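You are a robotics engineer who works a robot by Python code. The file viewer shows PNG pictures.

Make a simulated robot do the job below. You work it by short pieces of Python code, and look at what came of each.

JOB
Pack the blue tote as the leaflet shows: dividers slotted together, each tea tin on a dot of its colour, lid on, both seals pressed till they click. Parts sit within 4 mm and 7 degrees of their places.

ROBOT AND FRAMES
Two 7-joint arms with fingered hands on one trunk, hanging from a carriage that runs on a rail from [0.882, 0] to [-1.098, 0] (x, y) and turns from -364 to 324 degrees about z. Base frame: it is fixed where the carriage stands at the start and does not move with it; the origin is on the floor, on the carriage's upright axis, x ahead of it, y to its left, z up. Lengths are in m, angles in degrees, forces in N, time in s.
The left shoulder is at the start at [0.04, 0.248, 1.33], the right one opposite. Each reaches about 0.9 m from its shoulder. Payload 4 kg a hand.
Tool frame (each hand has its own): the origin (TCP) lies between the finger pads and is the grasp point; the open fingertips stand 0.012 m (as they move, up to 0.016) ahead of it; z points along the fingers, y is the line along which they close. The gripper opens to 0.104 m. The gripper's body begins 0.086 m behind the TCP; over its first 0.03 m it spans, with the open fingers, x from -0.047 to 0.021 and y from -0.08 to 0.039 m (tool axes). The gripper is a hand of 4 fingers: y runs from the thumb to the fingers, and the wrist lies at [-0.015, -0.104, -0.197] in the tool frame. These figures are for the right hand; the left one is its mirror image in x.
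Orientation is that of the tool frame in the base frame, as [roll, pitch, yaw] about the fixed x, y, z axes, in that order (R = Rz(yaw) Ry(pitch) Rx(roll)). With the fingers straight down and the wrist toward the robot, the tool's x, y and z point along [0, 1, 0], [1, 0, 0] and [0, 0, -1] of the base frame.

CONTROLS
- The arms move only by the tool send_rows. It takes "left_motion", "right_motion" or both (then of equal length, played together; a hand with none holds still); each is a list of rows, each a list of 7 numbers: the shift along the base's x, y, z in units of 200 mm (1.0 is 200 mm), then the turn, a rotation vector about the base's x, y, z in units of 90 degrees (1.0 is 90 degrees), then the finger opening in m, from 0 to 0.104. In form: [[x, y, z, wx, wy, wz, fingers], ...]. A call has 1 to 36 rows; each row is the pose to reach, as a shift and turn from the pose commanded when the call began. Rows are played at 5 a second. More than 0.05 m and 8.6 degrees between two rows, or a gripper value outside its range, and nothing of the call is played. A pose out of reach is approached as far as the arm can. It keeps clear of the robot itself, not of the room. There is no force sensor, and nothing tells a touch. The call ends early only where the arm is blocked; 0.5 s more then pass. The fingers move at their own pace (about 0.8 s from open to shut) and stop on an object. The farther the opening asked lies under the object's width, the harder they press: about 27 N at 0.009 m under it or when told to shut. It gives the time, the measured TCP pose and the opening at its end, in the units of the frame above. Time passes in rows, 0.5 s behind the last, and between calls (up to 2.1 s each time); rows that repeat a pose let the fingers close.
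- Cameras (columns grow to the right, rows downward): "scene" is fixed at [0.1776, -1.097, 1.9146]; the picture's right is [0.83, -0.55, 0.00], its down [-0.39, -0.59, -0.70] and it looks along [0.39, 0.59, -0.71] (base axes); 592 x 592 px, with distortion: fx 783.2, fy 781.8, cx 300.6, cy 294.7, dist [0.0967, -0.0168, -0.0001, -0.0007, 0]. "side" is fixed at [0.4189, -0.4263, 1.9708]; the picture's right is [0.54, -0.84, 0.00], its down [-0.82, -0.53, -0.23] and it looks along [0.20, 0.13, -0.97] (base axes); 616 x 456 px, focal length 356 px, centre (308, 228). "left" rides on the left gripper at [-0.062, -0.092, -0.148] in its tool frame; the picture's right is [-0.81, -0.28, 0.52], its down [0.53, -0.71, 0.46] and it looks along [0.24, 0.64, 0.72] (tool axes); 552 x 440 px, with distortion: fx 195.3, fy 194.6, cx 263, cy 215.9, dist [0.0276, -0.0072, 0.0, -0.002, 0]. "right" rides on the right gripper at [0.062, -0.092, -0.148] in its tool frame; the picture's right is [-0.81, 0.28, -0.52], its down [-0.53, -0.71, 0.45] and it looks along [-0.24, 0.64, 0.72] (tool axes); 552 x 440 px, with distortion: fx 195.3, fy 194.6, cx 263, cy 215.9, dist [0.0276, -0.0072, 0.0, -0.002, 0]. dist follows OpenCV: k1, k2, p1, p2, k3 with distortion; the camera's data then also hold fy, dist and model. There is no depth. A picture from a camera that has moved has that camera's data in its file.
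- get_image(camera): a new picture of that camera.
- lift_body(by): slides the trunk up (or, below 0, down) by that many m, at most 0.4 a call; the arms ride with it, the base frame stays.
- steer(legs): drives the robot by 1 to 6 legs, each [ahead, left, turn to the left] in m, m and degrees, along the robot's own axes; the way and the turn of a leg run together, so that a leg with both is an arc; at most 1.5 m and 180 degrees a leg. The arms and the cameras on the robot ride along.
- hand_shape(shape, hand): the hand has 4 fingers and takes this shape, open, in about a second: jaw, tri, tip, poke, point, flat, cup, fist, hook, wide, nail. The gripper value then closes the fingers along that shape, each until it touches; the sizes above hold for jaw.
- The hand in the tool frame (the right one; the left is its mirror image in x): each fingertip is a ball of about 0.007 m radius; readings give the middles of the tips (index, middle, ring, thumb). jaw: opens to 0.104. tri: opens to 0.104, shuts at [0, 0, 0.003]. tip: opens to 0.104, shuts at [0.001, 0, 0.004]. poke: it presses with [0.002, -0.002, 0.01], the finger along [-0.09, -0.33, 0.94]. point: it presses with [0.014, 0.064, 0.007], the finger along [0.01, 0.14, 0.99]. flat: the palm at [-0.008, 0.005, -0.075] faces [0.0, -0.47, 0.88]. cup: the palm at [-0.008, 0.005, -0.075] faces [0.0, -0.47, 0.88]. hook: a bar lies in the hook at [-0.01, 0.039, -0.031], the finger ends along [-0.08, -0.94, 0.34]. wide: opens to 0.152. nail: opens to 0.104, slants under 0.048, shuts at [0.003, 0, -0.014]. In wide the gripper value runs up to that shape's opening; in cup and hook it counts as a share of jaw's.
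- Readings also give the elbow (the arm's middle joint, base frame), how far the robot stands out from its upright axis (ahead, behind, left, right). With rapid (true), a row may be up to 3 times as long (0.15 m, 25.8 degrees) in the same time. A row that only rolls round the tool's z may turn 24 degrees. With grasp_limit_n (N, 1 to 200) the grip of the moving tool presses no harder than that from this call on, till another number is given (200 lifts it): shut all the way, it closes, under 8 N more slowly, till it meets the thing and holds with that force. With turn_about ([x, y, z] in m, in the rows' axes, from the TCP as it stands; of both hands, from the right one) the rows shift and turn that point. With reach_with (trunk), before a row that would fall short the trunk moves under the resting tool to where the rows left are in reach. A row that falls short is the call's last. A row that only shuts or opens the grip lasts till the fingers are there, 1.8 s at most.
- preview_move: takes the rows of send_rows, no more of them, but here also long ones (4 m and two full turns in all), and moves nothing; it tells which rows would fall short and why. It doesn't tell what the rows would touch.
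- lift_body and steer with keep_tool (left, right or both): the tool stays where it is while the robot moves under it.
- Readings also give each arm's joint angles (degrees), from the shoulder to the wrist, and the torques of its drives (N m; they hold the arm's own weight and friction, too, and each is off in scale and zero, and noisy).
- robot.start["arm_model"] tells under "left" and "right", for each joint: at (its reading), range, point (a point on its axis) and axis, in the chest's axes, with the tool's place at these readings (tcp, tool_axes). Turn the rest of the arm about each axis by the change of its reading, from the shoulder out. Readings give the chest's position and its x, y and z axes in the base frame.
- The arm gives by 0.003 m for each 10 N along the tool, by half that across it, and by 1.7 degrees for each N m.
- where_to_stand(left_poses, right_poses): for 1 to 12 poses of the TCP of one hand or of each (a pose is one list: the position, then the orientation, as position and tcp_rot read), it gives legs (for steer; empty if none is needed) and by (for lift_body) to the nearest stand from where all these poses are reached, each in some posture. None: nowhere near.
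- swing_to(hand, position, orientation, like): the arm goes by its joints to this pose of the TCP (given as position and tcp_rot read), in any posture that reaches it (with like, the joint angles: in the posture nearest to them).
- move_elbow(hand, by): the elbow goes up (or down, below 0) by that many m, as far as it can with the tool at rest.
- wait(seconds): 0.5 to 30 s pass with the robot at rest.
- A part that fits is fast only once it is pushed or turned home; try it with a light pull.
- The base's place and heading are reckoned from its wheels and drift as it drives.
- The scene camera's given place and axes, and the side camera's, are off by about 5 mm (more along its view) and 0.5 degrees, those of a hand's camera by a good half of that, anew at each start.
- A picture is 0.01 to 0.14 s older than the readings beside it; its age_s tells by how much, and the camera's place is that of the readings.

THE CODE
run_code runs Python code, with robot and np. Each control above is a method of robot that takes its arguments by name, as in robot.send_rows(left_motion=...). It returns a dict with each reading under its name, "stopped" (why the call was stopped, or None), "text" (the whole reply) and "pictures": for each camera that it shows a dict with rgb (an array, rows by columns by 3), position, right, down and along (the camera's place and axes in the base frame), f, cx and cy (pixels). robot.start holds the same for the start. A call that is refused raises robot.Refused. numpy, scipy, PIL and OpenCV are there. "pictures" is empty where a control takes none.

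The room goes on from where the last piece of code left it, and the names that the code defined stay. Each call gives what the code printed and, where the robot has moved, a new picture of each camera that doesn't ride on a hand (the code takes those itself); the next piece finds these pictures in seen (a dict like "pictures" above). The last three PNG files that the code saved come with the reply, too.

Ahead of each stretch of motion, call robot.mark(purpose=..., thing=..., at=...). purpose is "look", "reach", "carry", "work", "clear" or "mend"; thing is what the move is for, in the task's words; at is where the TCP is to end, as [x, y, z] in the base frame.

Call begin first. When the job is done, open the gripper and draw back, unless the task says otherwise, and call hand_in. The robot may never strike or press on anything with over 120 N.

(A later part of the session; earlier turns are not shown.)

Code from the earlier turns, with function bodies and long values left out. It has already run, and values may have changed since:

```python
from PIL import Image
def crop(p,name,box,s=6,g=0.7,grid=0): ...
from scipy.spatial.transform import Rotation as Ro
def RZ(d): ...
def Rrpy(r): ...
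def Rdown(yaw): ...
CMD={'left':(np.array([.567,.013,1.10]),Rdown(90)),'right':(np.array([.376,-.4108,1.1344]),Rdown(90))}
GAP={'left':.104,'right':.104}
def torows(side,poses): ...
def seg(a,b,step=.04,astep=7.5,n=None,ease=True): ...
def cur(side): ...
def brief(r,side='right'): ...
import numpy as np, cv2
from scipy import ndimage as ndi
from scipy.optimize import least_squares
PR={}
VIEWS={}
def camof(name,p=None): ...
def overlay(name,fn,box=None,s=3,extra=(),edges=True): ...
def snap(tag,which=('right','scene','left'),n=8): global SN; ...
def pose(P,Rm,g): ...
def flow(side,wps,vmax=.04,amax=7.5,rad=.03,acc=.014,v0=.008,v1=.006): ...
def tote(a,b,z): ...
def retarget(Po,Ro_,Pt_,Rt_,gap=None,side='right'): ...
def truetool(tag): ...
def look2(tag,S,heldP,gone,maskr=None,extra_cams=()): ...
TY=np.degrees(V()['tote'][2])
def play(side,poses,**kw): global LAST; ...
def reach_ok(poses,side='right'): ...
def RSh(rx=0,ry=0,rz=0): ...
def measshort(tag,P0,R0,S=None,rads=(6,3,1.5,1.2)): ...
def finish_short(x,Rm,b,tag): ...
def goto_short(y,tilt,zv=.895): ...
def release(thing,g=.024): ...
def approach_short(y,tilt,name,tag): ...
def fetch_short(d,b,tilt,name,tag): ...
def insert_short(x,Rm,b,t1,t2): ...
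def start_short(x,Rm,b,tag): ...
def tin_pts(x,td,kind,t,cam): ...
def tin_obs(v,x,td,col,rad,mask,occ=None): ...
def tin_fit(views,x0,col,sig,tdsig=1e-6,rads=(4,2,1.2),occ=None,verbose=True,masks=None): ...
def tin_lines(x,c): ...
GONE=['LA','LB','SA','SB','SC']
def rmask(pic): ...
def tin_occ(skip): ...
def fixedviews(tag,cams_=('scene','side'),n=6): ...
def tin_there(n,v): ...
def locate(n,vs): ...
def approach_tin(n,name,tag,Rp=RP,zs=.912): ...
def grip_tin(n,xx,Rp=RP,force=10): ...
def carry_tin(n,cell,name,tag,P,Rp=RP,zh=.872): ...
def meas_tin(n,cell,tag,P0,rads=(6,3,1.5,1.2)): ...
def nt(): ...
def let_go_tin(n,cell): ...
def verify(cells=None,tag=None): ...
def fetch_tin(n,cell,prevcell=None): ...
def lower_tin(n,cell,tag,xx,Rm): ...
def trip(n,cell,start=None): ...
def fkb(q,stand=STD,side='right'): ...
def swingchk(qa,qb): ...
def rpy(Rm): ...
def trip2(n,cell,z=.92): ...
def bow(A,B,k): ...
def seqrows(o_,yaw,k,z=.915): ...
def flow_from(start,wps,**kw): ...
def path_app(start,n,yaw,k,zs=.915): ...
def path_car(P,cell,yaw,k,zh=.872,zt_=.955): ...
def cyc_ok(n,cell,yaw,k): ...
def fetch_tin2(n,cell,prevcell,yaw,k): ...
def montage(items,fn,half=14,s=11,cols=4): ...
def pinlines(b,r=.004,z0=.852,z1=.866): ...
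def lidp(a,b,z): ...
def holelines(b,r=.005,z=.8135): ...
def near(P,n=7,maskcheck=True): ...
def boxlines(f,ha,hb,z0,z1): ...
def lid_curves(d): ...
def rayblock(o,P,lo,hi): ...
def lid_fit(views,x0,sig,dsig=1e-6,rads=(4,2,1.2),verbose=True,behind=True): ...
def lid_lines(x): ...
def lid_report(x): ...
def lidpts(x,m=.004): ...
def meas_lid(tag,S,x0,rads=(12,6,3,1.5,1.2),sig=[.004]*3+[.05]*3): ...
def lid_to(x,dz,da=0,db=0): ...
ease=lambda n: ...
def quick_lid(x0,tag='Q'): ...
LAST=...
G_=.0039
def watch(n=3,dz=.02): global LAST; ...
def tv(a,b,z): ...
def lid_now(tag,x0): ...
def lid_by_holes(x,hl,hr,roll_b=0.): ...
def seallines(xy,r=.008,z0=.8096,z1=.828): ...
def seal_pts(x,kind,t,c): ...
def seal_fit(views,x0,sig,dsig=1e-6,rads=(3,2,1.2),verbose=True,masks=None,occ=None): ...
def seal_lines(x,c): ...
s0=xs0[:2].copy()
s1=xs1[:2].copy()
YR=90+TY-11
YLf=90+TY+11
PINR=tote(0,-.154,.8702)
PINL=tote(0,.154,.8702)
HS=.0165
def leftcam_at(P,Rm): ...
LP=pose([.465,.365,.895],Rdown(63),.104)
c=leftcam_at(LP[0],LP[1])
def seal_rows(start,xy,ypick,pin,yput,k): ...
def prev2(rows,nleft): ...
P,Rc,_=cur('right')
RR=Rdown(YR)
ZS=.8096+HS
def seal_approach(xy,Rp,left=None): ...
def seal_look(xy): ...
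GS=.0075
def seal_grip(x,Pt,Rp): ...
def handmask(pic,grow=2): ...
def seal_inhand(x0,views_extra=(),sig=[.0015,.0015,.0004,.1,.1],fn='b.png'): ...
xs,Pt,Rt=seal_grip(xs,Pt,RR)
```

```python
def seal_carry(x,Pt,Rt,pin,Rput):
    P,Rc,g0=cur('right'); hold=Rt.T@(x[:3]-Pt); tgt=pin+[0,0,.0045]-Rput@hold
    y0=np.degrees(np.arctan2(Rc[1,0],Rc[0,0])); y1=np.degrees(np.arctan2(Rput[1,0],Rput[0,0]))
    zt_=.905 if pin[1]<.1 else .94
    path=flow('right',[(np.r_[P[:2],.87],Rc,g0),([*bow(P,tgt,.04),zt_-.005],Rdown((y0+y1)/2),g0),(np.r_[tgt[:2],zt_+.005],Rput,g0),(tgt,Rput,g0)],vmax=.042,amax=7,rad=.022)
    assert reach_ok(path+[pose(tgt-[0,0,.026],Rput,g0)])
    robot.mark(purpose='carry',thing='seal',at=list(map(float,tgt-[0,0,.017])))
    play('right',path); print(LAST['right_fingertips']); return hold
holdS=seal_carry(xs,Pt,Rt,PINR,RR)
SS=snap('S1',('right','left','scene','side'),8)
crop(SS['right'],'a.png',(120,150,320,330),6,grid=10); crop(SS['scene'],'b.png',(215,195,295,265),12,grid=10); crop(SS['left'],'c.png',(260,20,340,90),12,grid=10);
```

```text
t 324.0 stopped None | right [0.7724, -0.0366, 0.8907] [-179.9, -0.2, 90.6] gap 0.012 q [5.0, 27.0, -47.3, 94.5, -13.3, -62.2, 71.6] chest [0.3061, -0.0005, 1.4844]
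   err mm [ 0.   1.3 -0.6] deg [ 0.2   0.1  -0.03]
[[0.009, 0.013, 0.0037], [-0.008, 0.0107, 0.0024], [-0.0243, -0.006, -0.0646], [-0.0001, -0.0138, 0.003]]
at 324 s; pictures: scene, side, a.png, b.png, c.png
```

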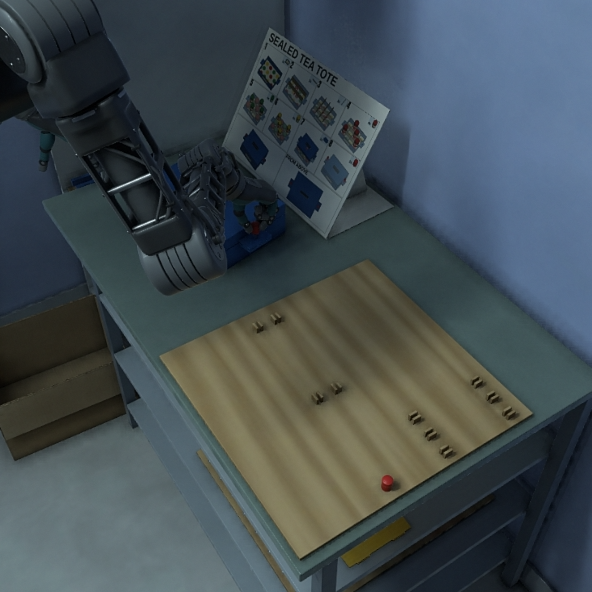

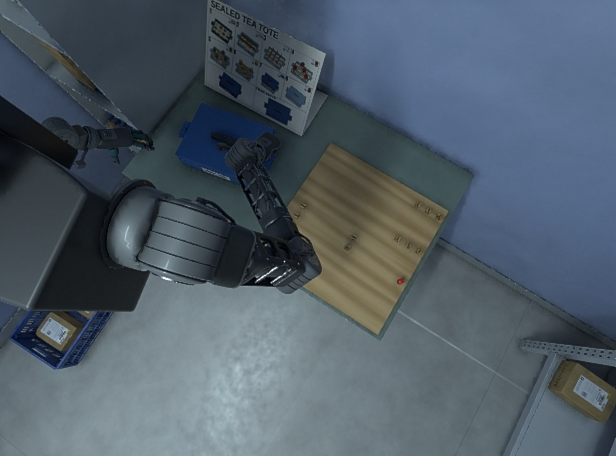

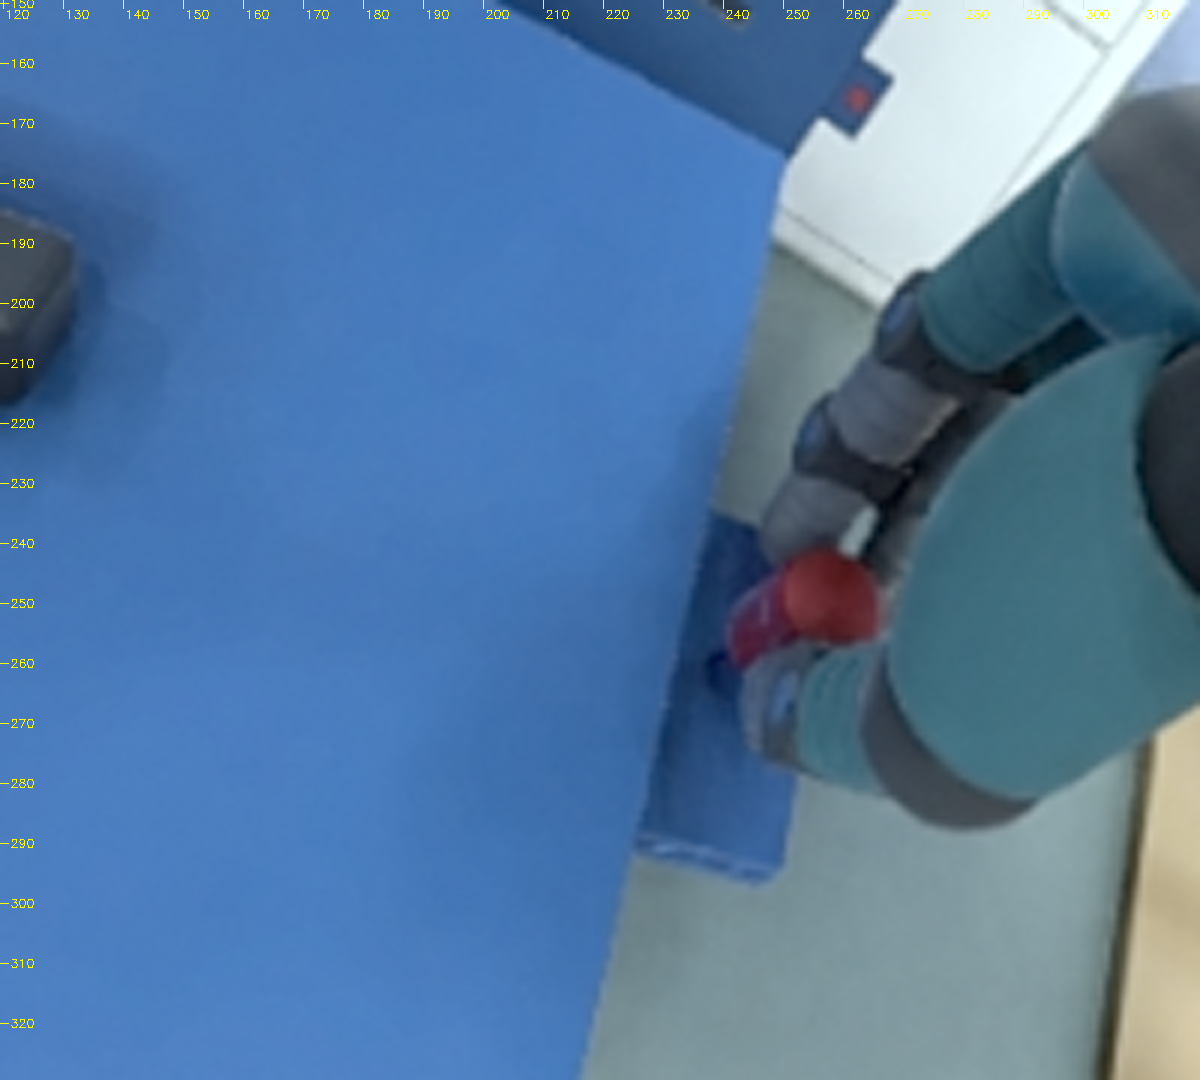

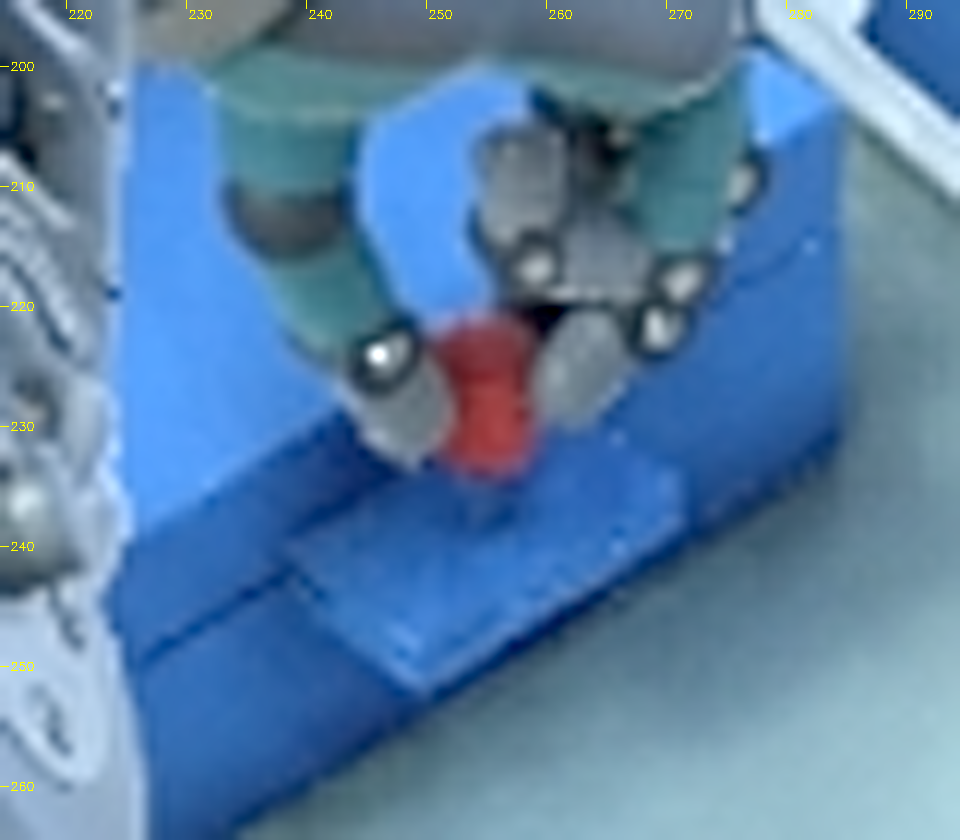

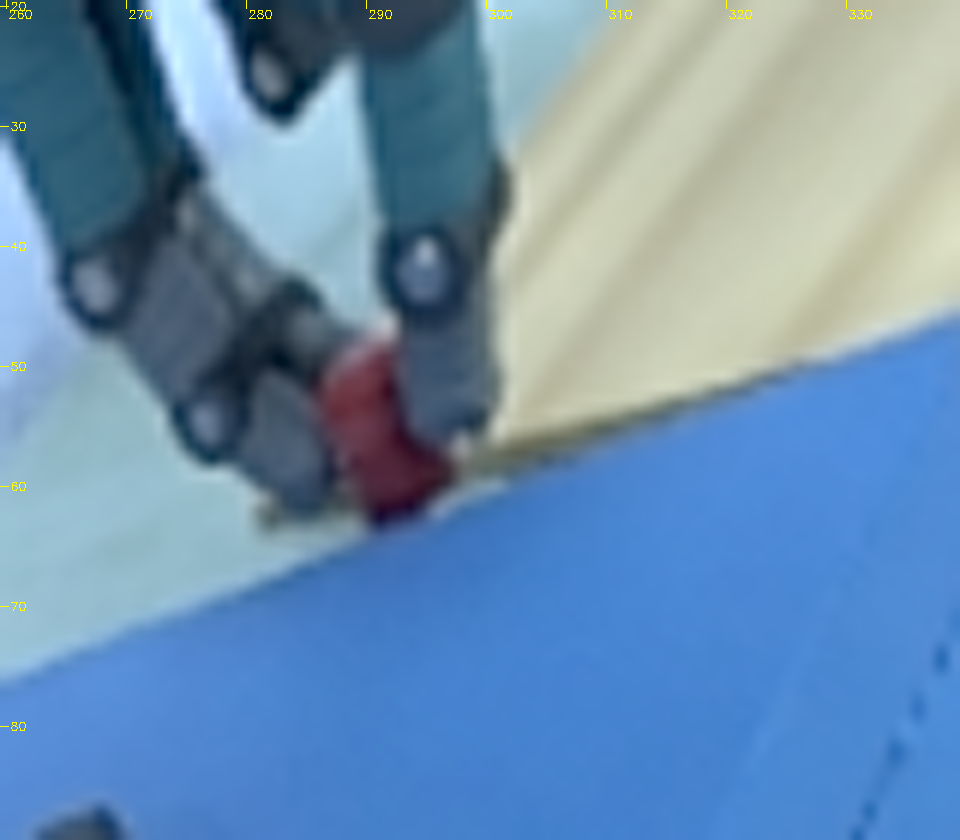

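```python
XLID=np.r_[tote(.0003,-.0001,.8536),0,0,np.radians(TY)]
def refine_on_lid(v,sig=[.001,.001,.0008,.002,.002,.002]):
    x=lid_fit([v],XLID,sig,rads=(3,1.5,1.2),verbose=False); c=camof(v)
    D=Ro.from_rotvec(XLID[3:6]).as_matrix()@Ro.from_rotvec(x[3:6]).as_matrix().T; tt=XLID[:3]+D@(c.t-x[:3]); RR_=D@c.R
    def f(n):
        PR['n_'+v]['v']=n; c2=camof(v); return np.r_[c2.t-tt,Ro.from_matrix(c2.R@RR_.T).as_rotvec()]*1000
    n=least_squares(f,PR['n_'+v]['v'].copy(),x_scale=.001).x; f(n); print('   ',v,'lid seen off by',np.round(RZ(TY).T@(x[:3]-XLID[:3])*1000,1),np.round(np.degrees(x[3:6]-XLID[3:6]),2))
def greymask(pic,box,grow=1):
    a=np.asarray(pic['rgb'],np.float32); s_=a.sum(2)+1e-3; red=(a[...,0]-.5*a[...,1]-.5*a[...,2])/s_; blue=(a[...,2]-a[...,0])/s_
    return ndi.binary_dilation(ndi.binary_opening((red<-.0)&(blue<.17),iterations=1),iterations=grow)
def ballsmask(v,r=.0078):
    Pt,Rt=np.array(LAST['right_position']),Rrpy(LAST['right_tcp_rot']); c=camof(v); shp=VIEWS[v]['img'].shape[:2]; m_=np.zeros(shp,np.uint8); tp=LAST['right_fingertips']; ctr=Pt+Rt@[0,0,.006]
    for k,d_ in ((0,(0,.016,-.013)),(1,(0,.016,-.013)),(3,(0,-.012,-.016))):
        B=Pt+Rt@np.array(tp[k])
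        for u in np.linspace(0,1.5,5):
            Q=B+Rt@np.array(d_)*u
            if np.linalg.norm(Q-c.t)>np.linalg.norm(ctr-c.t)+.003: continue
            uv=c.proj(np.array([Q,Q+c.R[:,0]*r])); cv2.circle(m_,tuple(np.round(uv[0]*16).astype(int).tolist()),int(16*(np.linalg.norm(uv[1]-uv[0])+.6)),1,-1,cv2.LINE_8,4)
    return m_>0
def lidocc(o,P):
    Rm=RZ(TY); return rayblock(Rm.T@(o-XLID[:3]),(P-XLID[:3])@Rm,(-.104,-.137,-.05),(.104,.137,.028))
def meas_seal(tag,S,x0,pin,use=('r','l','sc'),sig=[.002,.002,.001,.08,.08],rads=(2.5,1.5,1.2)):
    look2(tag,S,lidpts(XLID)[[1,3,5,7,8,9,10,11]]+[0,0,.002],GONE,maskr=rmask(S['right']),extra_cams=('scene','side'))
    refine_on_lid('r'+tag); vs=[u+tag for u in use]; mk={v:ballsmask(v) for v in vs}
    x=seal_fit(vs,x0[:5],sig,rads=rads,masks=mk,occ=lidocc); Rm=Ro.from_rotvec([x[3],x[4],0]).as_matrix(); Rz_=RZ(TY).T; Pt,Rt=truetool('r'+tag)
    print('   bottom from pin axis (a,b), over ear mm',np.round(Rz_@(x[:3]-np.r_[pin[:2],.8576])*1000,1),'top',np.round(Rz_@(x[:3]+Rm@[0,0,x[6]]-np.r_[pin[:2],.8576])*1000,1),'lean (a,b) deg',np.round(np.degrees(Rz_@Rm[:,2])[:2],1),'in tool',np.round(Rt.T@(x[:3]-Pt)*1000,1))
    sb=np.sign(pin[1]-.1)
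    it=[(v,x[:3]+[0,0,.006],seal_lines(x,camof(v))+[(l_,(0,255,0)) for l_ in pinlines(sb*.154,z0=.8576,z1=.8702)]) for v in vs]+[(v,x[:3]+[0,0,.006],[]) for v in vs]
    montage(it,'a.png',half=22,s=9,cols=len(vs)); return x
xs=meas_seal('S1',SS,np.r_[PINR+[0,0,.004],0,0],PINR)
```

```text
{'lS1': (56, 0.08)}
{'rS1': [0.0, 0.0, 0.0, 0.0, 0.0, 0.0], 'lS1': [-1.4, 0.2, 0.2, -0.1, -0.8, -0.2]}
    rS1 lid seen off by [ 0.3 -0.  -0.1] [-0.02  0.03  0.03]
   edges [('rS1', 'top', 12, 0.02), ('rS1', 'bot', 7, -0.08), ('rS1', 's-', 4, 0.04), ('lS1', 'top', 7, -0.34), ('scS1', 'top', 7, -0.04), ('scS1', 'bot', 7, -0.1)]
   x [ 0.7725 -0.0378  0.8757 -0.0316  0.0769  0.0088  0.0196] sd [ 0.34  0.16  0.21 15.6  28.31  0.    0.  ]
   bottom from pin axis (a,b), over ear mm [-0.2 -0.1 18.1] top [ 1.4  0.2 37.6] lean (a,b) deg [4.7 0.9] in tool [ 0.5 -0.4 15.8]
at 324 s; pictures: t.png, a.png
```

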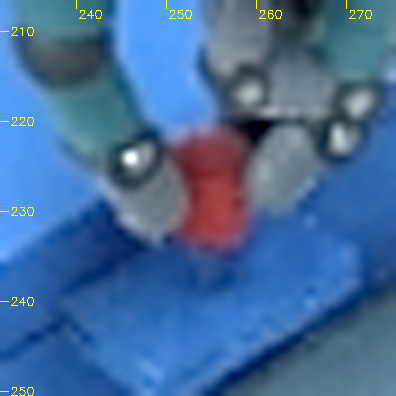

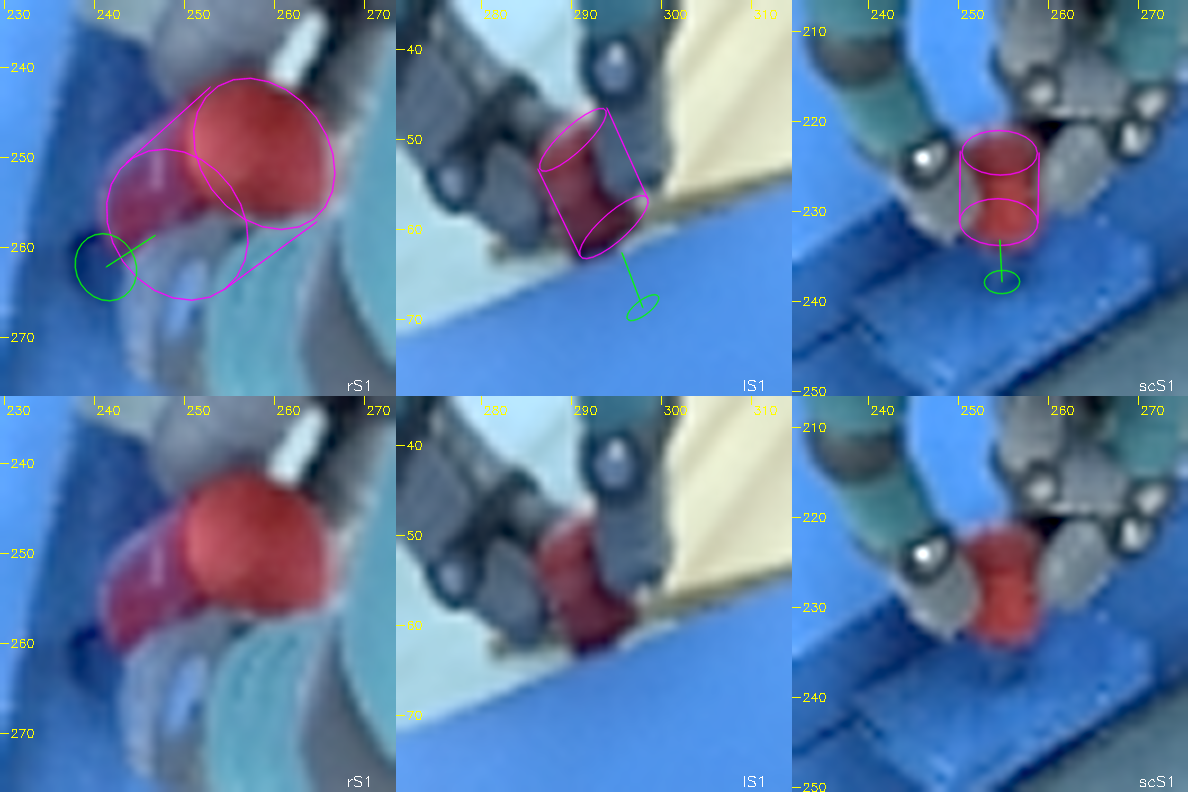

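```python
def seal_to(x,pin,h,frac=.7,da=0,db=0,gap=None):
    Rm=Ro.from_rotvec([x[3],x[4],0]).as_matrix(); Rt_=Ro.from_rotvec(np.array([x[3],x[4],0])*(1-frac)).as_matrix()
    return retarget(x[:3],Rm,np.r_[pin[:2],.8576+h]+tv(da,db,0),Rt_,gap=gap)
w1=seal_to(xs,PINR,.0145); w2=seal_to(xs,PINR,.004,da=-.3)
path=[seg(cur('right'),w1,n=1000)[i] for i in (250,700,999)]+[seg(w1,w2,n=1000)[i] for i in (170,380,600,800,940,999)]
play('right',path); print(LAST['right_fingertips'])
SS=snap('S2',('right','left','scene','side'),8)
xs=meas_seal('S2',SS,np.r_[PINR[:2],.8576+.005,0,0],PINR,use=('r','sc'),sig=[.002,.002,.004,.08,.08],rads=(4,2.5,1.5,1.2))
```

```text
t 325.9 stopped None | right [0.7717, -0.0381, 0.8771] [176.9, -1.2, 90.7] gap 0.012 q [3.9, 27.0, -48.5, 92.2, -18.8, -58.1, 76.7] chest [0.3061, -0.0004, 1.4841]
   err mm [ 0.3  0.1 -0.1] deg [-0.03 -0.    0.03]
[[0.009, 0.013, 0.0037], [-0.0089, 0.0111, 0.0028], [-0.0243, -0.006, -0.0646], [-0.0001, -0.0138, 0.003]]
{'lS2': (55, 0.11)}
{'rS2': [0.0, 0.0, 0.0, 0.0, 0.0, 0.0], 'lS2': [-1.6, 0.2, 0.2, -0.1, -0.9, -0.3]}
    rS2 lid seen off by [-0.5  1.2 -0. ] [0.01 0.01 0.  ]
   edges [('rS2', 'top', 11, -0.03), ('rS2', 'bot', 5, -0.05), ('rS2', 's-', 5, 0.75), ('scS2', 'top', 8, -0.12), ('scS2', 'bot', 7, 0.01)]
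   x [ 0.7709 -0.0398  0.8623 -0.0885  0.0758  0.0088  0.0196] sd [ 0.47  0.17  0.24 15.28 40.33  0.    0.  ]
   bottom from pin axis (a,b), over ear mm [-2.2 -1.8  4.7] top [-0.4 -0.4 24.1] lean (a,b) deg [5.3 4.1] in tool [-0.7 -1.4 14.4]
at 326 s; pictures: scene, side, t.png, a.png
```

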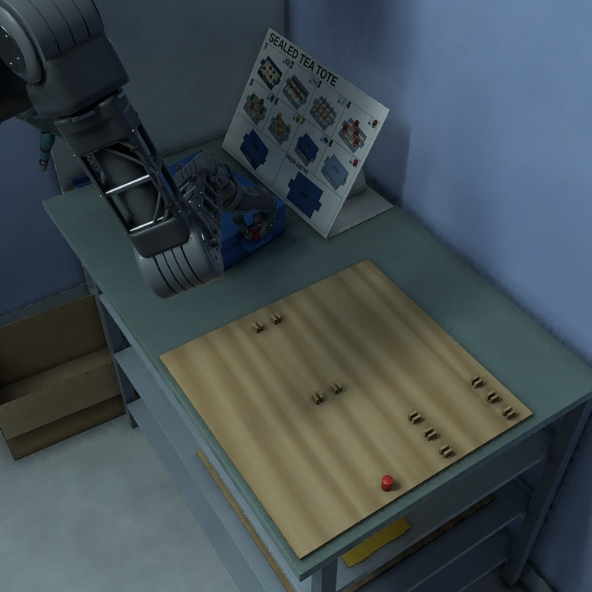

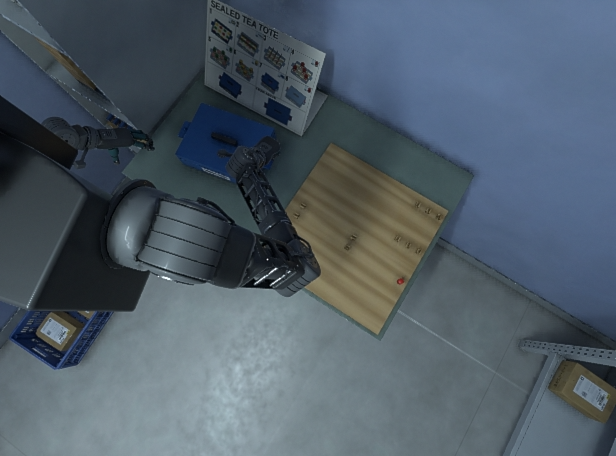

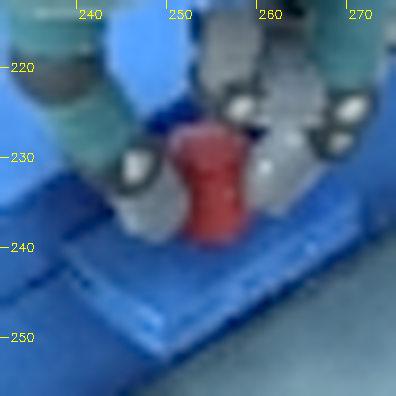

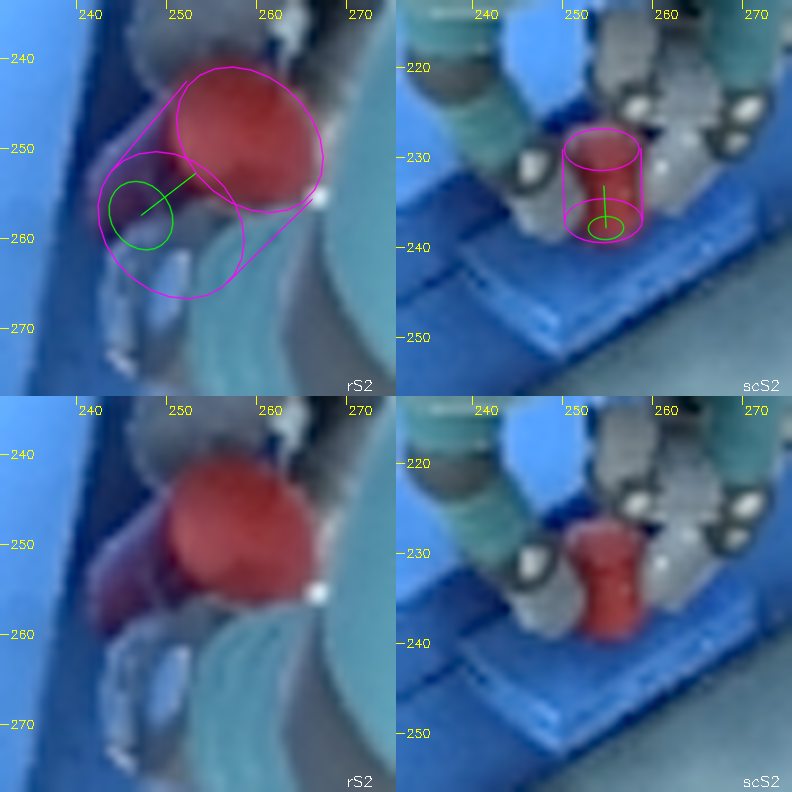

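```python
P,Rc,_=cur('right'); PS0=P.copy(); tq0=np.array(LAST['right_joint torques']); z_before=LAST['right_position'][2]
robot.mark(purpose='work',thing='seal',at=list(map(float,P-[0,0,.0045])))
GF=.0044
path=[pose(P,Rc,GF)]+[pose(P-[0,0,d_*1e-3],Rc,GF) for d_ in (1.5,3.5,5.5,7.5,9.5,11,12,12)]
r=play('right',path,grasp_limit_n=200); print(r['right_fingertips'],np.array(r['right_joint torques'])-tq0)
SS=snap('S3',('right','left','scene','side'),8)
xs=meas_seal('S3',SS,np.r_[PINR[:2],.8576+.001,0,0],PINR,use=('r','sc'),sig=[.0004,.0004,.004,.03,.03],rads=(4,2.5,1.5,1.2))
```

```text
t 328.1 stopped None | right [0.7724, -0.038, 0.8714] [176.5, -1.3, 90.7] gap 0.0104 q [3.9, 26.4, -48.5, 90.7, -19.6, -56.9, 77.2] chest [0.3061, -0.0009, 1.4843]
   err mm [1.  0.2 6.2] deg [ 0.07 -0.4   0.02]
[[0.0086, 0.0106, 0.0029], [-0.0092, 0.0079, 0.0036], [-0.0245, -0.0041, -0.0659], [0.0006, -0.0131, 0.0019]] [-2.42  0.54 -1.14 -4.02  0.85  0.11  0.03]
{'lS3': (55, 0.08)}
{'rS3': [0.0, 0.0, 0.0, 0.0, 0.0, 0.0], 'lS3': [-0.1, 0.0, -0.2, 0.2, -0.1, 0.0]}
    rS3 lid seen off by [ 0.2  1.4 -0.5] [-0.03  0.03  0.09]
   edges [('rS3', 'top', 13, -0.02), ('scS3', 'top', 8, 0.16), ('scS3', 'bot', 4, -0.1)]
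   x [ 0.7728 -0.0381  0.859   0.0219  0.0166  0.0088  0.0196] sd [ 0.3   0.28  0.23 20.18 21.83  0.    0.  ]
   bottom from pin axis (a,b), over ear mm [ 0.  -0.5  1.4] top [ 0.3 -1.  21. ] lean (a,b) deg [ 0.7 -1.4] in tool [ 0.5 -0.5 12.2]
at 328 s; pictures: scene, side, t.png, a.png
```

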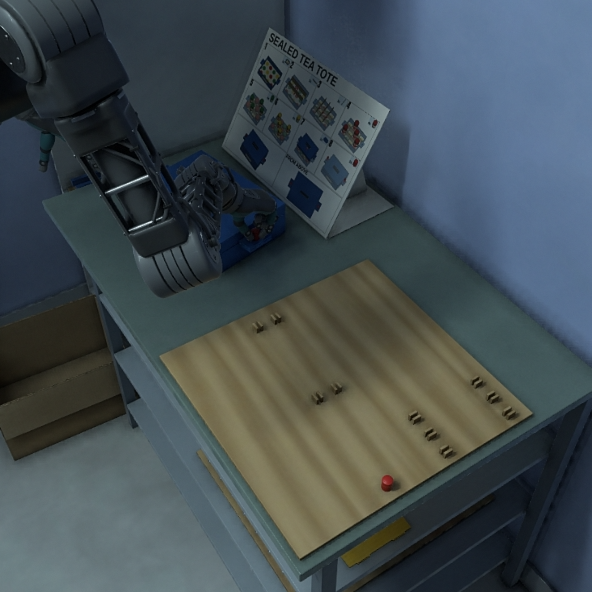

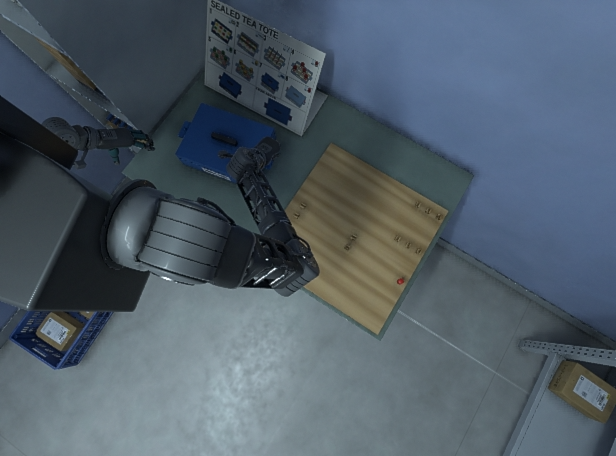

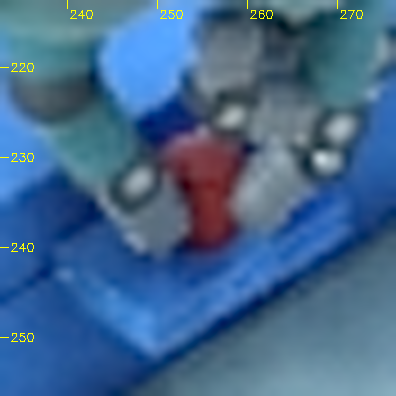

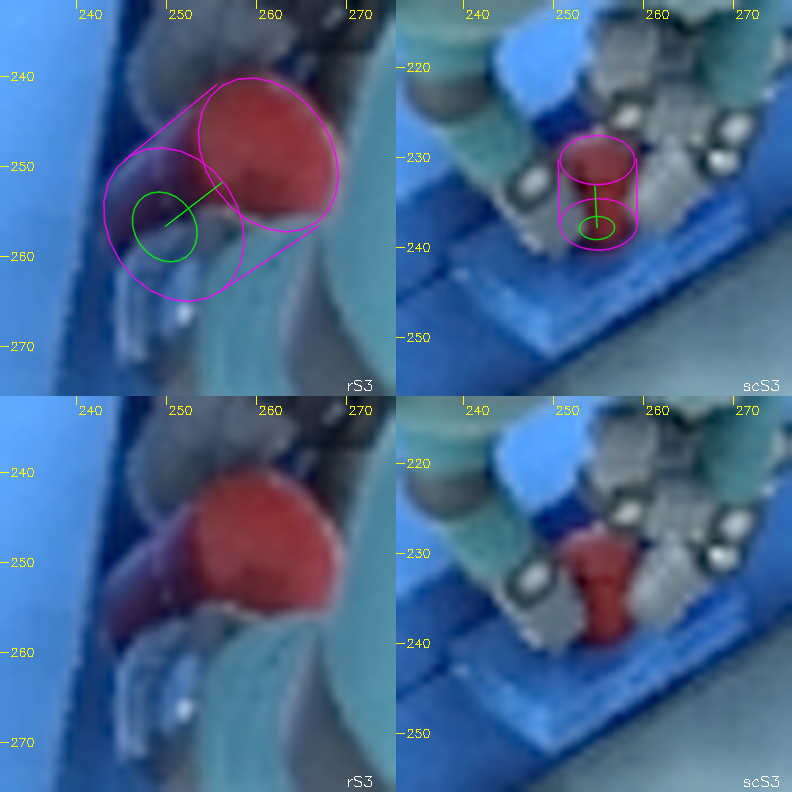

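```python
def pull_check(tag,pin,use):
    P,Rc,g_=cur('right'); e=LAST['right_position'][2]-P[2]
    Pn=P+[0,0,e+.0005]
    play('right',[pose(P+[0,0,e*.5],Rc,g_),pose(Pn,Rc,g_)])
    SS=snap(tag+'a',('right','left','scene','side'),6)
    xa=meas_seal(tag+'a',SS,np.r_[pin[:2],.859,0,0],pin,use=use,sig=[.0004,.0004,.004,.02,.02],rads=(3,2,1.2))
    play('right',[pose(Pn+[0,0,d_*1e-3],Rc,g_) for d_ in (0,1.2,2.6,4,5)],grasp_limit_n=2); print(LAST['right_fingertips'])
    SS=snap(tag+'b',('right','left','scene','side'),6)
    xb=meas_seal(tag+'b',SS,np.r_[pin[:2],.861,0,0],pin,use=use,sig=[.0004,.0004,.004,.02,.02],rads=(4,2.5,1.5,1.2))
    return xa,xb
xa,xb=pull_check('S4',PINR,('r','sc'))
```

```text
t 328.8 stopped None | right [0.7713, -0.0391, 0.8721] [176.9, -1.2, 90.8] gap 0.0099 q [3.8, 26.6, -48.4, 91.1, -19.3, -57.3, 76.9] chest [0.3061, -0.0006, 1.484]
   err mm [-0.1 -0.9  0.2] deg [-0.03 -0.    0.13]
{'lS4a': (55, 0.11)}
{'rS4a': [0.0, 0.0, 0.0, 0.0, 0.0, 0.0], 'lS4a': [-0.4, 0.5, -0.3, 0.3, -0.4, -0.5]}
    rS4a lid seen off by [ 0.8  2.  -0.4] [0.01 0.02 0.03]
   edges [('rS4a', 'top', 11, -0.03), ('rS4a', 'bot', 2, -0.04), ('scS4a', 'top', 8, 0.09), ('scS4a', 'bot', 5, -0.2)]
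   x [ 0.7728 -0.0382  0.859   0.0162  0.0101  0.0088  0.0196] sd [ 0.27  0.23  0.23 15.61 17.04  0.    0.  ]
   bottom from pin axis (a,b), over ear mm [ 0.  -0.7  1.4] top [ 0.1 -1.  21. ] lean (a,b) deg [ 0.4 -1. ] in tool [ 0.5  0.1 13.1]
t 330.2 stopped None | right [0.7705, -0.039, 0.8742] [176.9, -1.1, 90.7] gap 0.0092 q [3.7, 26.8, -48.3, 91.8, -19.0, -57.8, 76.6] chest [0.3059, -0.0006, 1.4842]
   err mm [-0.9 -0.8 -2.7] deg [-0.13 -0.    0.03]
[[0.0087, 0.0128, 0.0041], [-0.01, 0.011, 0.0045], [-0.0249, -0.006, -0.0602], [0.0001, -0.0148, 0.0027]]
{'lS4b': (54, 0.1)}
{'rS4b': [0.0, 0.0, 0.0, 0.0, 0.0, 0.0], 'lS4b': [-0.5, 0.6, -0.2, 0.2, -0.4, -0.3]}
    rS4b lid seen off by [0.2 0.4 0.3] [0.02 0.01 0.05]
   edges [('rS4b', 'top', 12, 0.0), ('rS4b', 'bot', 2, -0.08), ('scS4b', 'top', 9, 0.19), ('scS4b', 'bot', 6, 0.02)]
   x [ 0.7726 -0.0383  0.859   0.0245  0.0029  0.0088  0.0196] sd [ 0.26  0.23  0.23 16.05 16.47  0.    0.  ]
   bottom from pin axis (a,b), over ear mm [-0.2 -0.7  1.4] top [-0.3 -1.2 20.9] lean (a,b) deg [-0.1 -1.4] in tool [ 1.   0.5 16. ]
at 330 s; pictures: scene, side, t.png, a.png
```

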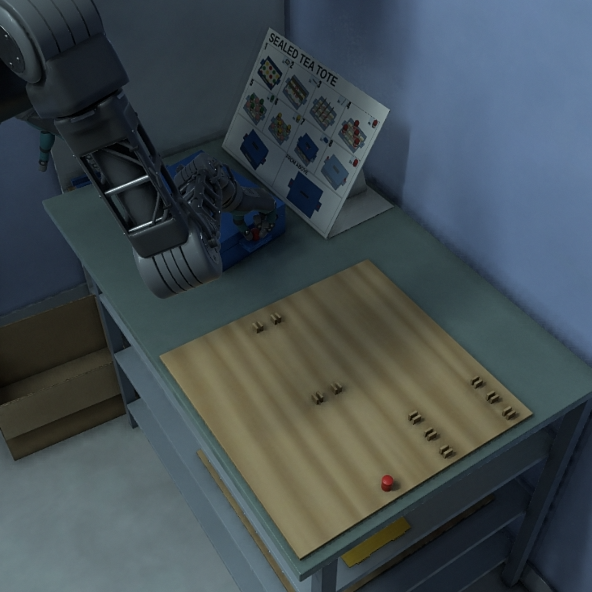

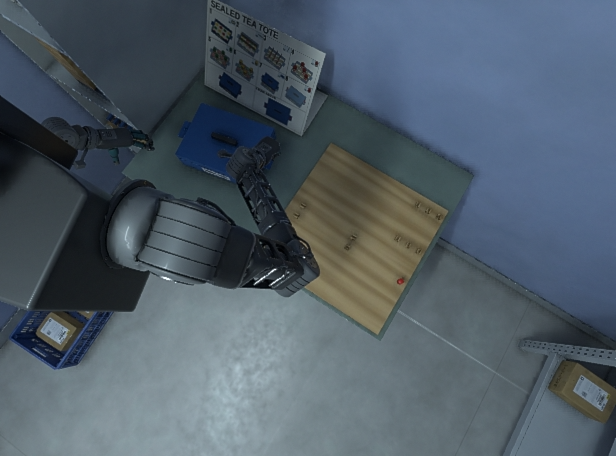

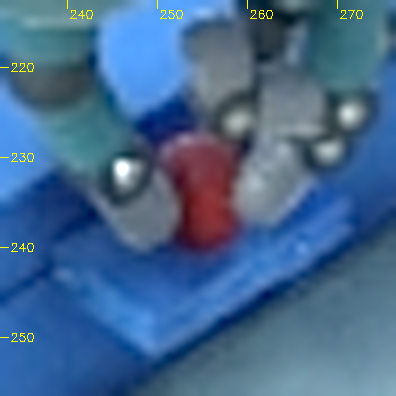

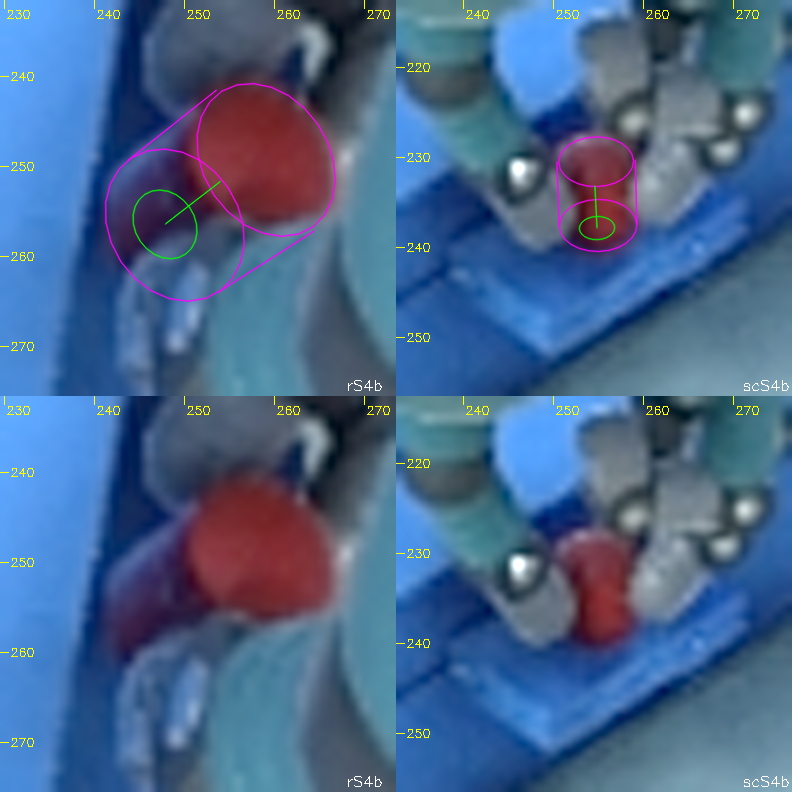

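```python
P,Rc,_=cur('right')
robot.mark(purpose='clear',thing='seal',at=list(map(float,P+[0,0,.05])))
play('right',[pose(P-[0,0,.002],Rc,.026)])
RP2=Rdown(100)
path=seal_approach(s1,RP2); N_=len(path)
CMD['left']=(np.array(LAST['left_position']),Rrpy(LAST['left_tcp_rot'])); GAP['left']=.104
sgl=seg(cur('left'),LP,n=1000); nl=min(N_,12); lpath=[sgl[i] for i in ease(nl)]+[LP]*(N_-nl)
tail=[pose([*s1,ZS],RP2,.02),pose([*s1,.87],RP2,.01),pose([*bow(s1,PINL,.04),.935],Rdown(106),.01),pose([*PINL[:2],.945],Rdown(YLf),.01),pose([*PINL[:2],.86],Rdown(YLf),.01)]
t=robot.preview_move(right_motion=torows('right',path+tail),left_motion=torows('left',lpath+[LP]*len(tail)))['text']; print(N_,t.split('\n')[0]); assert 'every row' in t
r=robot.send_rows(right_motion=torows('right',path),left_motion=torows('left',lpath)); LAST=r; brief(r,'right'); brief(r,'left')
CMD['right']=path[-1][:2]; GAP['right']=path[-1][2]; CMD['left']=LP[:2]; assert not r['stopped'] and 'out of reach' not in r['text']
xs,Pt=seal_look(s1)
SS=snap('S5',('left','scene','side'),10); crop(SS['scene'],'b.png',(225,210,285,265),14,grid=10); crop(SS['left'],'c.png',(160,40,360,220),5,grid=10);
```

```text
t 331.5 stopped None | right [0.7716, -0.0387, 0.8738] [176.8, -1.2, 90.7] gap 0.0245 q [3.6, 26.8, -48.2, 91.7, -19.1, -57.6, 76.7] chest [0.3061, -0.0005, 1.4842]
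   err mm [ 0.2 -0.5 -1.1] deg [-0.03 -0.1   0.03]
18 every row is in reach
t 336.2 stopped None | right [0.6637, -0.6178, 0.8533] [-179.8, 0.1, 99.8] gap 0.0504 q [-37.6, 45.0, 17.0, 57.0, -56.4, 30.7, 95.7] chest [0.3059, 0.0007, 1.4828]
t 336.2 stopped None | left [0.4647, 0.3655, 0.8944] [179.9, 0.0, 62.7] gap 0.1036 q [-39.4, 59.1, -16.9, 109.9, 54.7, -16.0, -26.2] chest [0.3059, 0.0007, 1.4828]
{'r101': (40, 0.04)}
{'r101': [-0.2, -0.0, 0.1, -0.0, -0.1, 0.1]}
   edges [('r101', 'top', 16, -0.05), ('r101', 'bot', 16, 0.07), ('r101', 's+', 8, 0.57), ('r101', 's-', 8, 0.5)]
   x [ 0.6637 -0.6187  0.8096  0.     -0.      0.0088  0.0196] sd [0.14 0.09 0.2  0.1  0.1  0.   0.  ]
   seal in tool [ 0.1 -0.1 43.9] hand off [ 0.2 -0.   1.4] [[0.008, 0.0319, 0.0042], [-0.0096, 0.0329, 0.0042], [-0.0255, -0.0077, -0.0559], [0.0003, -0.0337, 0.0029]]
at 336 s; pictures: scene, side, a.png, b.png, c.png
```

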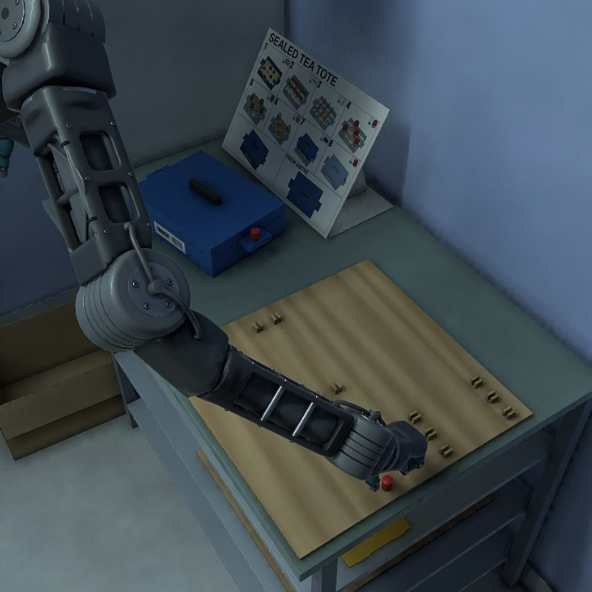

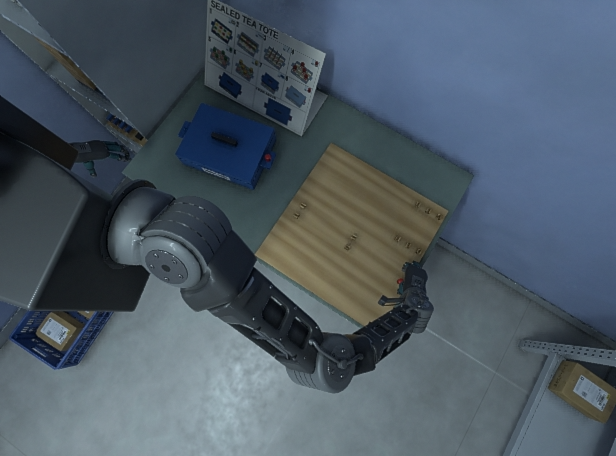

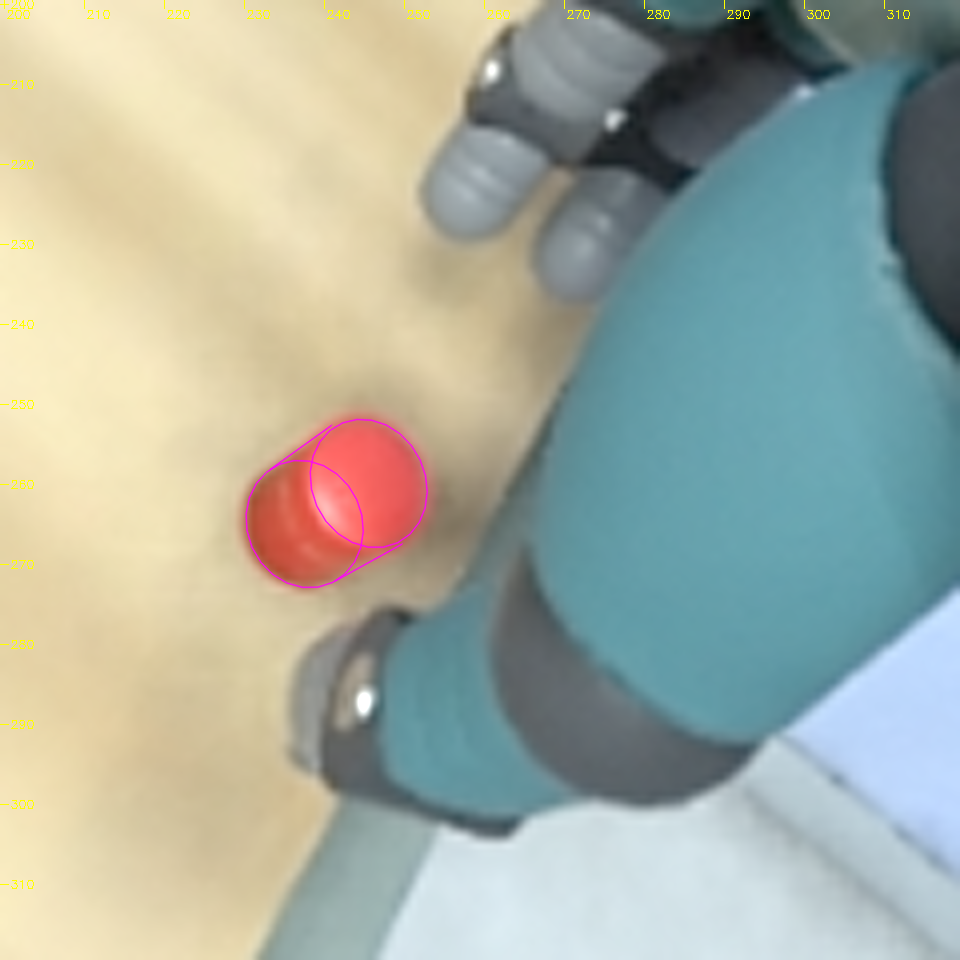

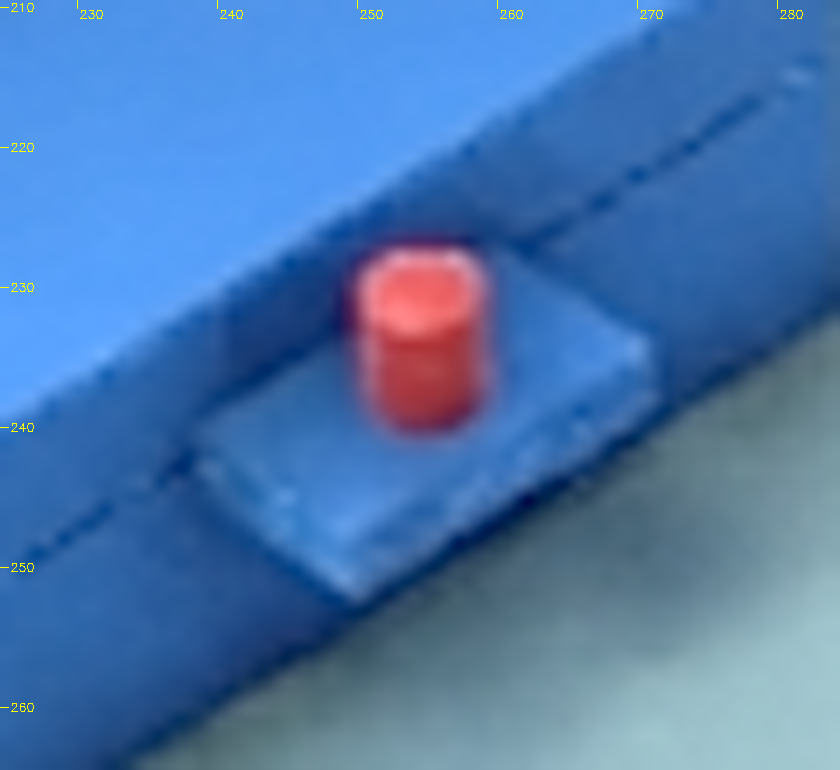

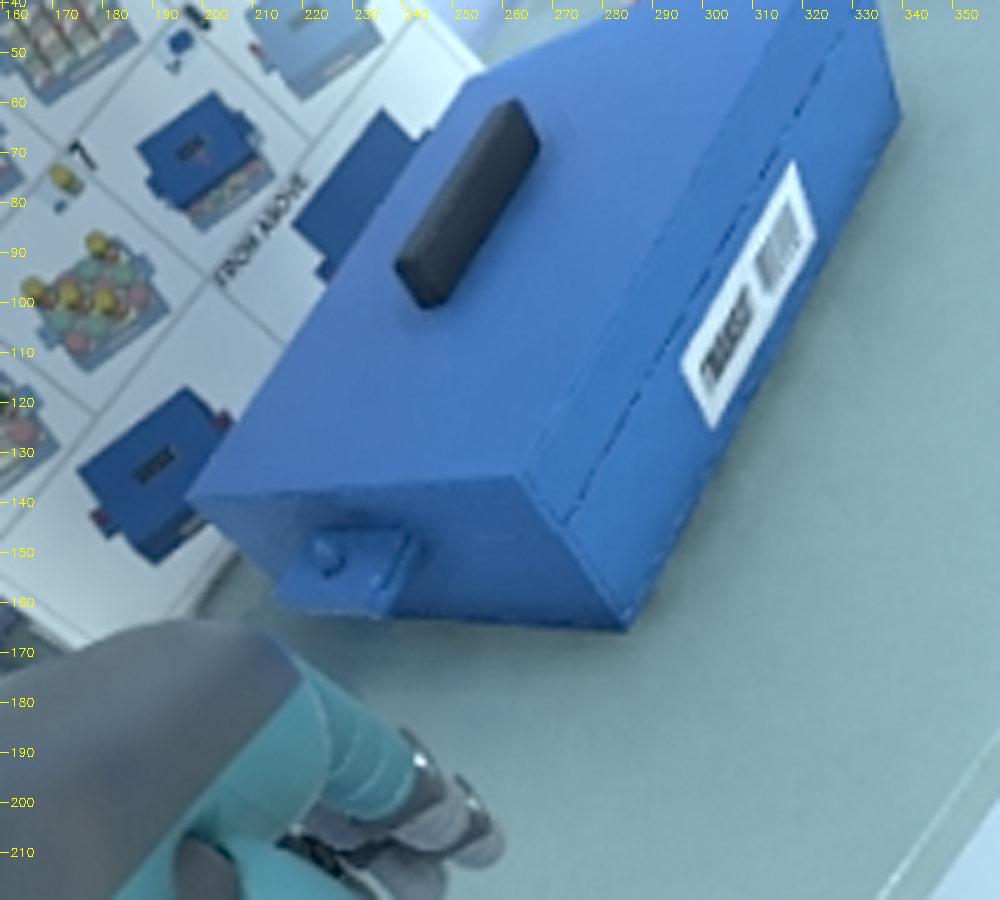

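```python
look2('S5',SS,lidpts(XLID)[[1,3,5,7,8,9,10,11]]+[0,0,.002],GONE,extra_cams=('scene','side'))
x_=lid_fit(['scS5','sdS5'],XLID,[.002,.002,.0005,.002,.002,.01],rads=(2.5,1.5,1.2),verbose=False); lid_report(x_)
x_=lid_fit(['lS5'],XLID,[.002,.002,.0005,.002,.002,.01],rads=(2.5,1.5,1.2),verbose=False); lid_report(x_)
x_=seal_fit(['scS5'],[*tote(.0,-.154,0)[:2],.859,0,0],[.0003,.0003,.003,1e-3,1e-3],rads=(2,1.2)); print(x_[2]+x_[6])
RLf=Rdown(YLf)
def seal_carry_path(start,hold,pin,Rput,k=.04):
    P,Rc,g0=start; tgt=pin+[0,0,.0045]-Rput@hold
    y0=np.degrees(np.arctan2(Rc[1,0],Rc[0,0])); y1=np.degrees(np.arctan2(Rput[1,0],Rput[0,0]))
    return flow_from(start,[(np.r_[P[:2],.87],Rc,g0),([*bow(P,tgt,k),.935],Rdown((y0+y1)/2),g0),(np.r_[tgt[:2],.942],Rput,g0),(tgt,Rput,g0)],vmax=.042,amax=7,rad=.022)
g_=pose([*s1,ZS],RP2,GS)
for k in (0,.04,.08,.12):
    p_=seal_carry_path(g_,holdS,PINL,RLf,k); print(k,len(p_),reach_ok([g_]+p_+[pose(p_[-1][0]-[0,0,.028],RLf,GS)]),'lowest over lid',round(min(q_[0][2] for q_ in p_ if -.06<q_[0][1]<.235),3))
```

```text
{'lS5': (54, 0.16)}
{'lS5': [-0.1, 0.5, -0.2, 0.2, -0.2, -0.1]}
   lid centre (a,b,z) mm [ 0.8 -0.1  1.1] rot deg (about a,b,z) [ 0.06 -0.03  0.13]
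   hole 1 [ 0.4 -0.1  1.3]
   hole -1 [ 1.1 -0.1  1. ]
   lid centre (a,b,z) mm [-0.   1.   0.7] rot deg (about a,b,z) [0.01 0.01 0.11]
   hole 1 [-0.4  1.   0.7]
   hole -1 [0.3 1.  0.6]
   edges [('scS5', 'top', 9, -0.05), ('scS5', 'bot', 9, -0.03), ('scS5', 's+', 4, -0.08), ('scS5', 's-', 4, -0.03)]
   x [ 0.7728 -0.0377  0.8587  0.      0.      0.0088  0.0196] sd [0.19 0.27 0.37 1.   1.   0.   0.  ]
0.878215436922476
0 26 True lowest over lid 0.937
0.04 26 True lowest over lid 0.937
0.08 26 True lowest over lid 0.937
0.12 26 True lowest over lid 0.937
at 336 s; pictures: scene, side
```

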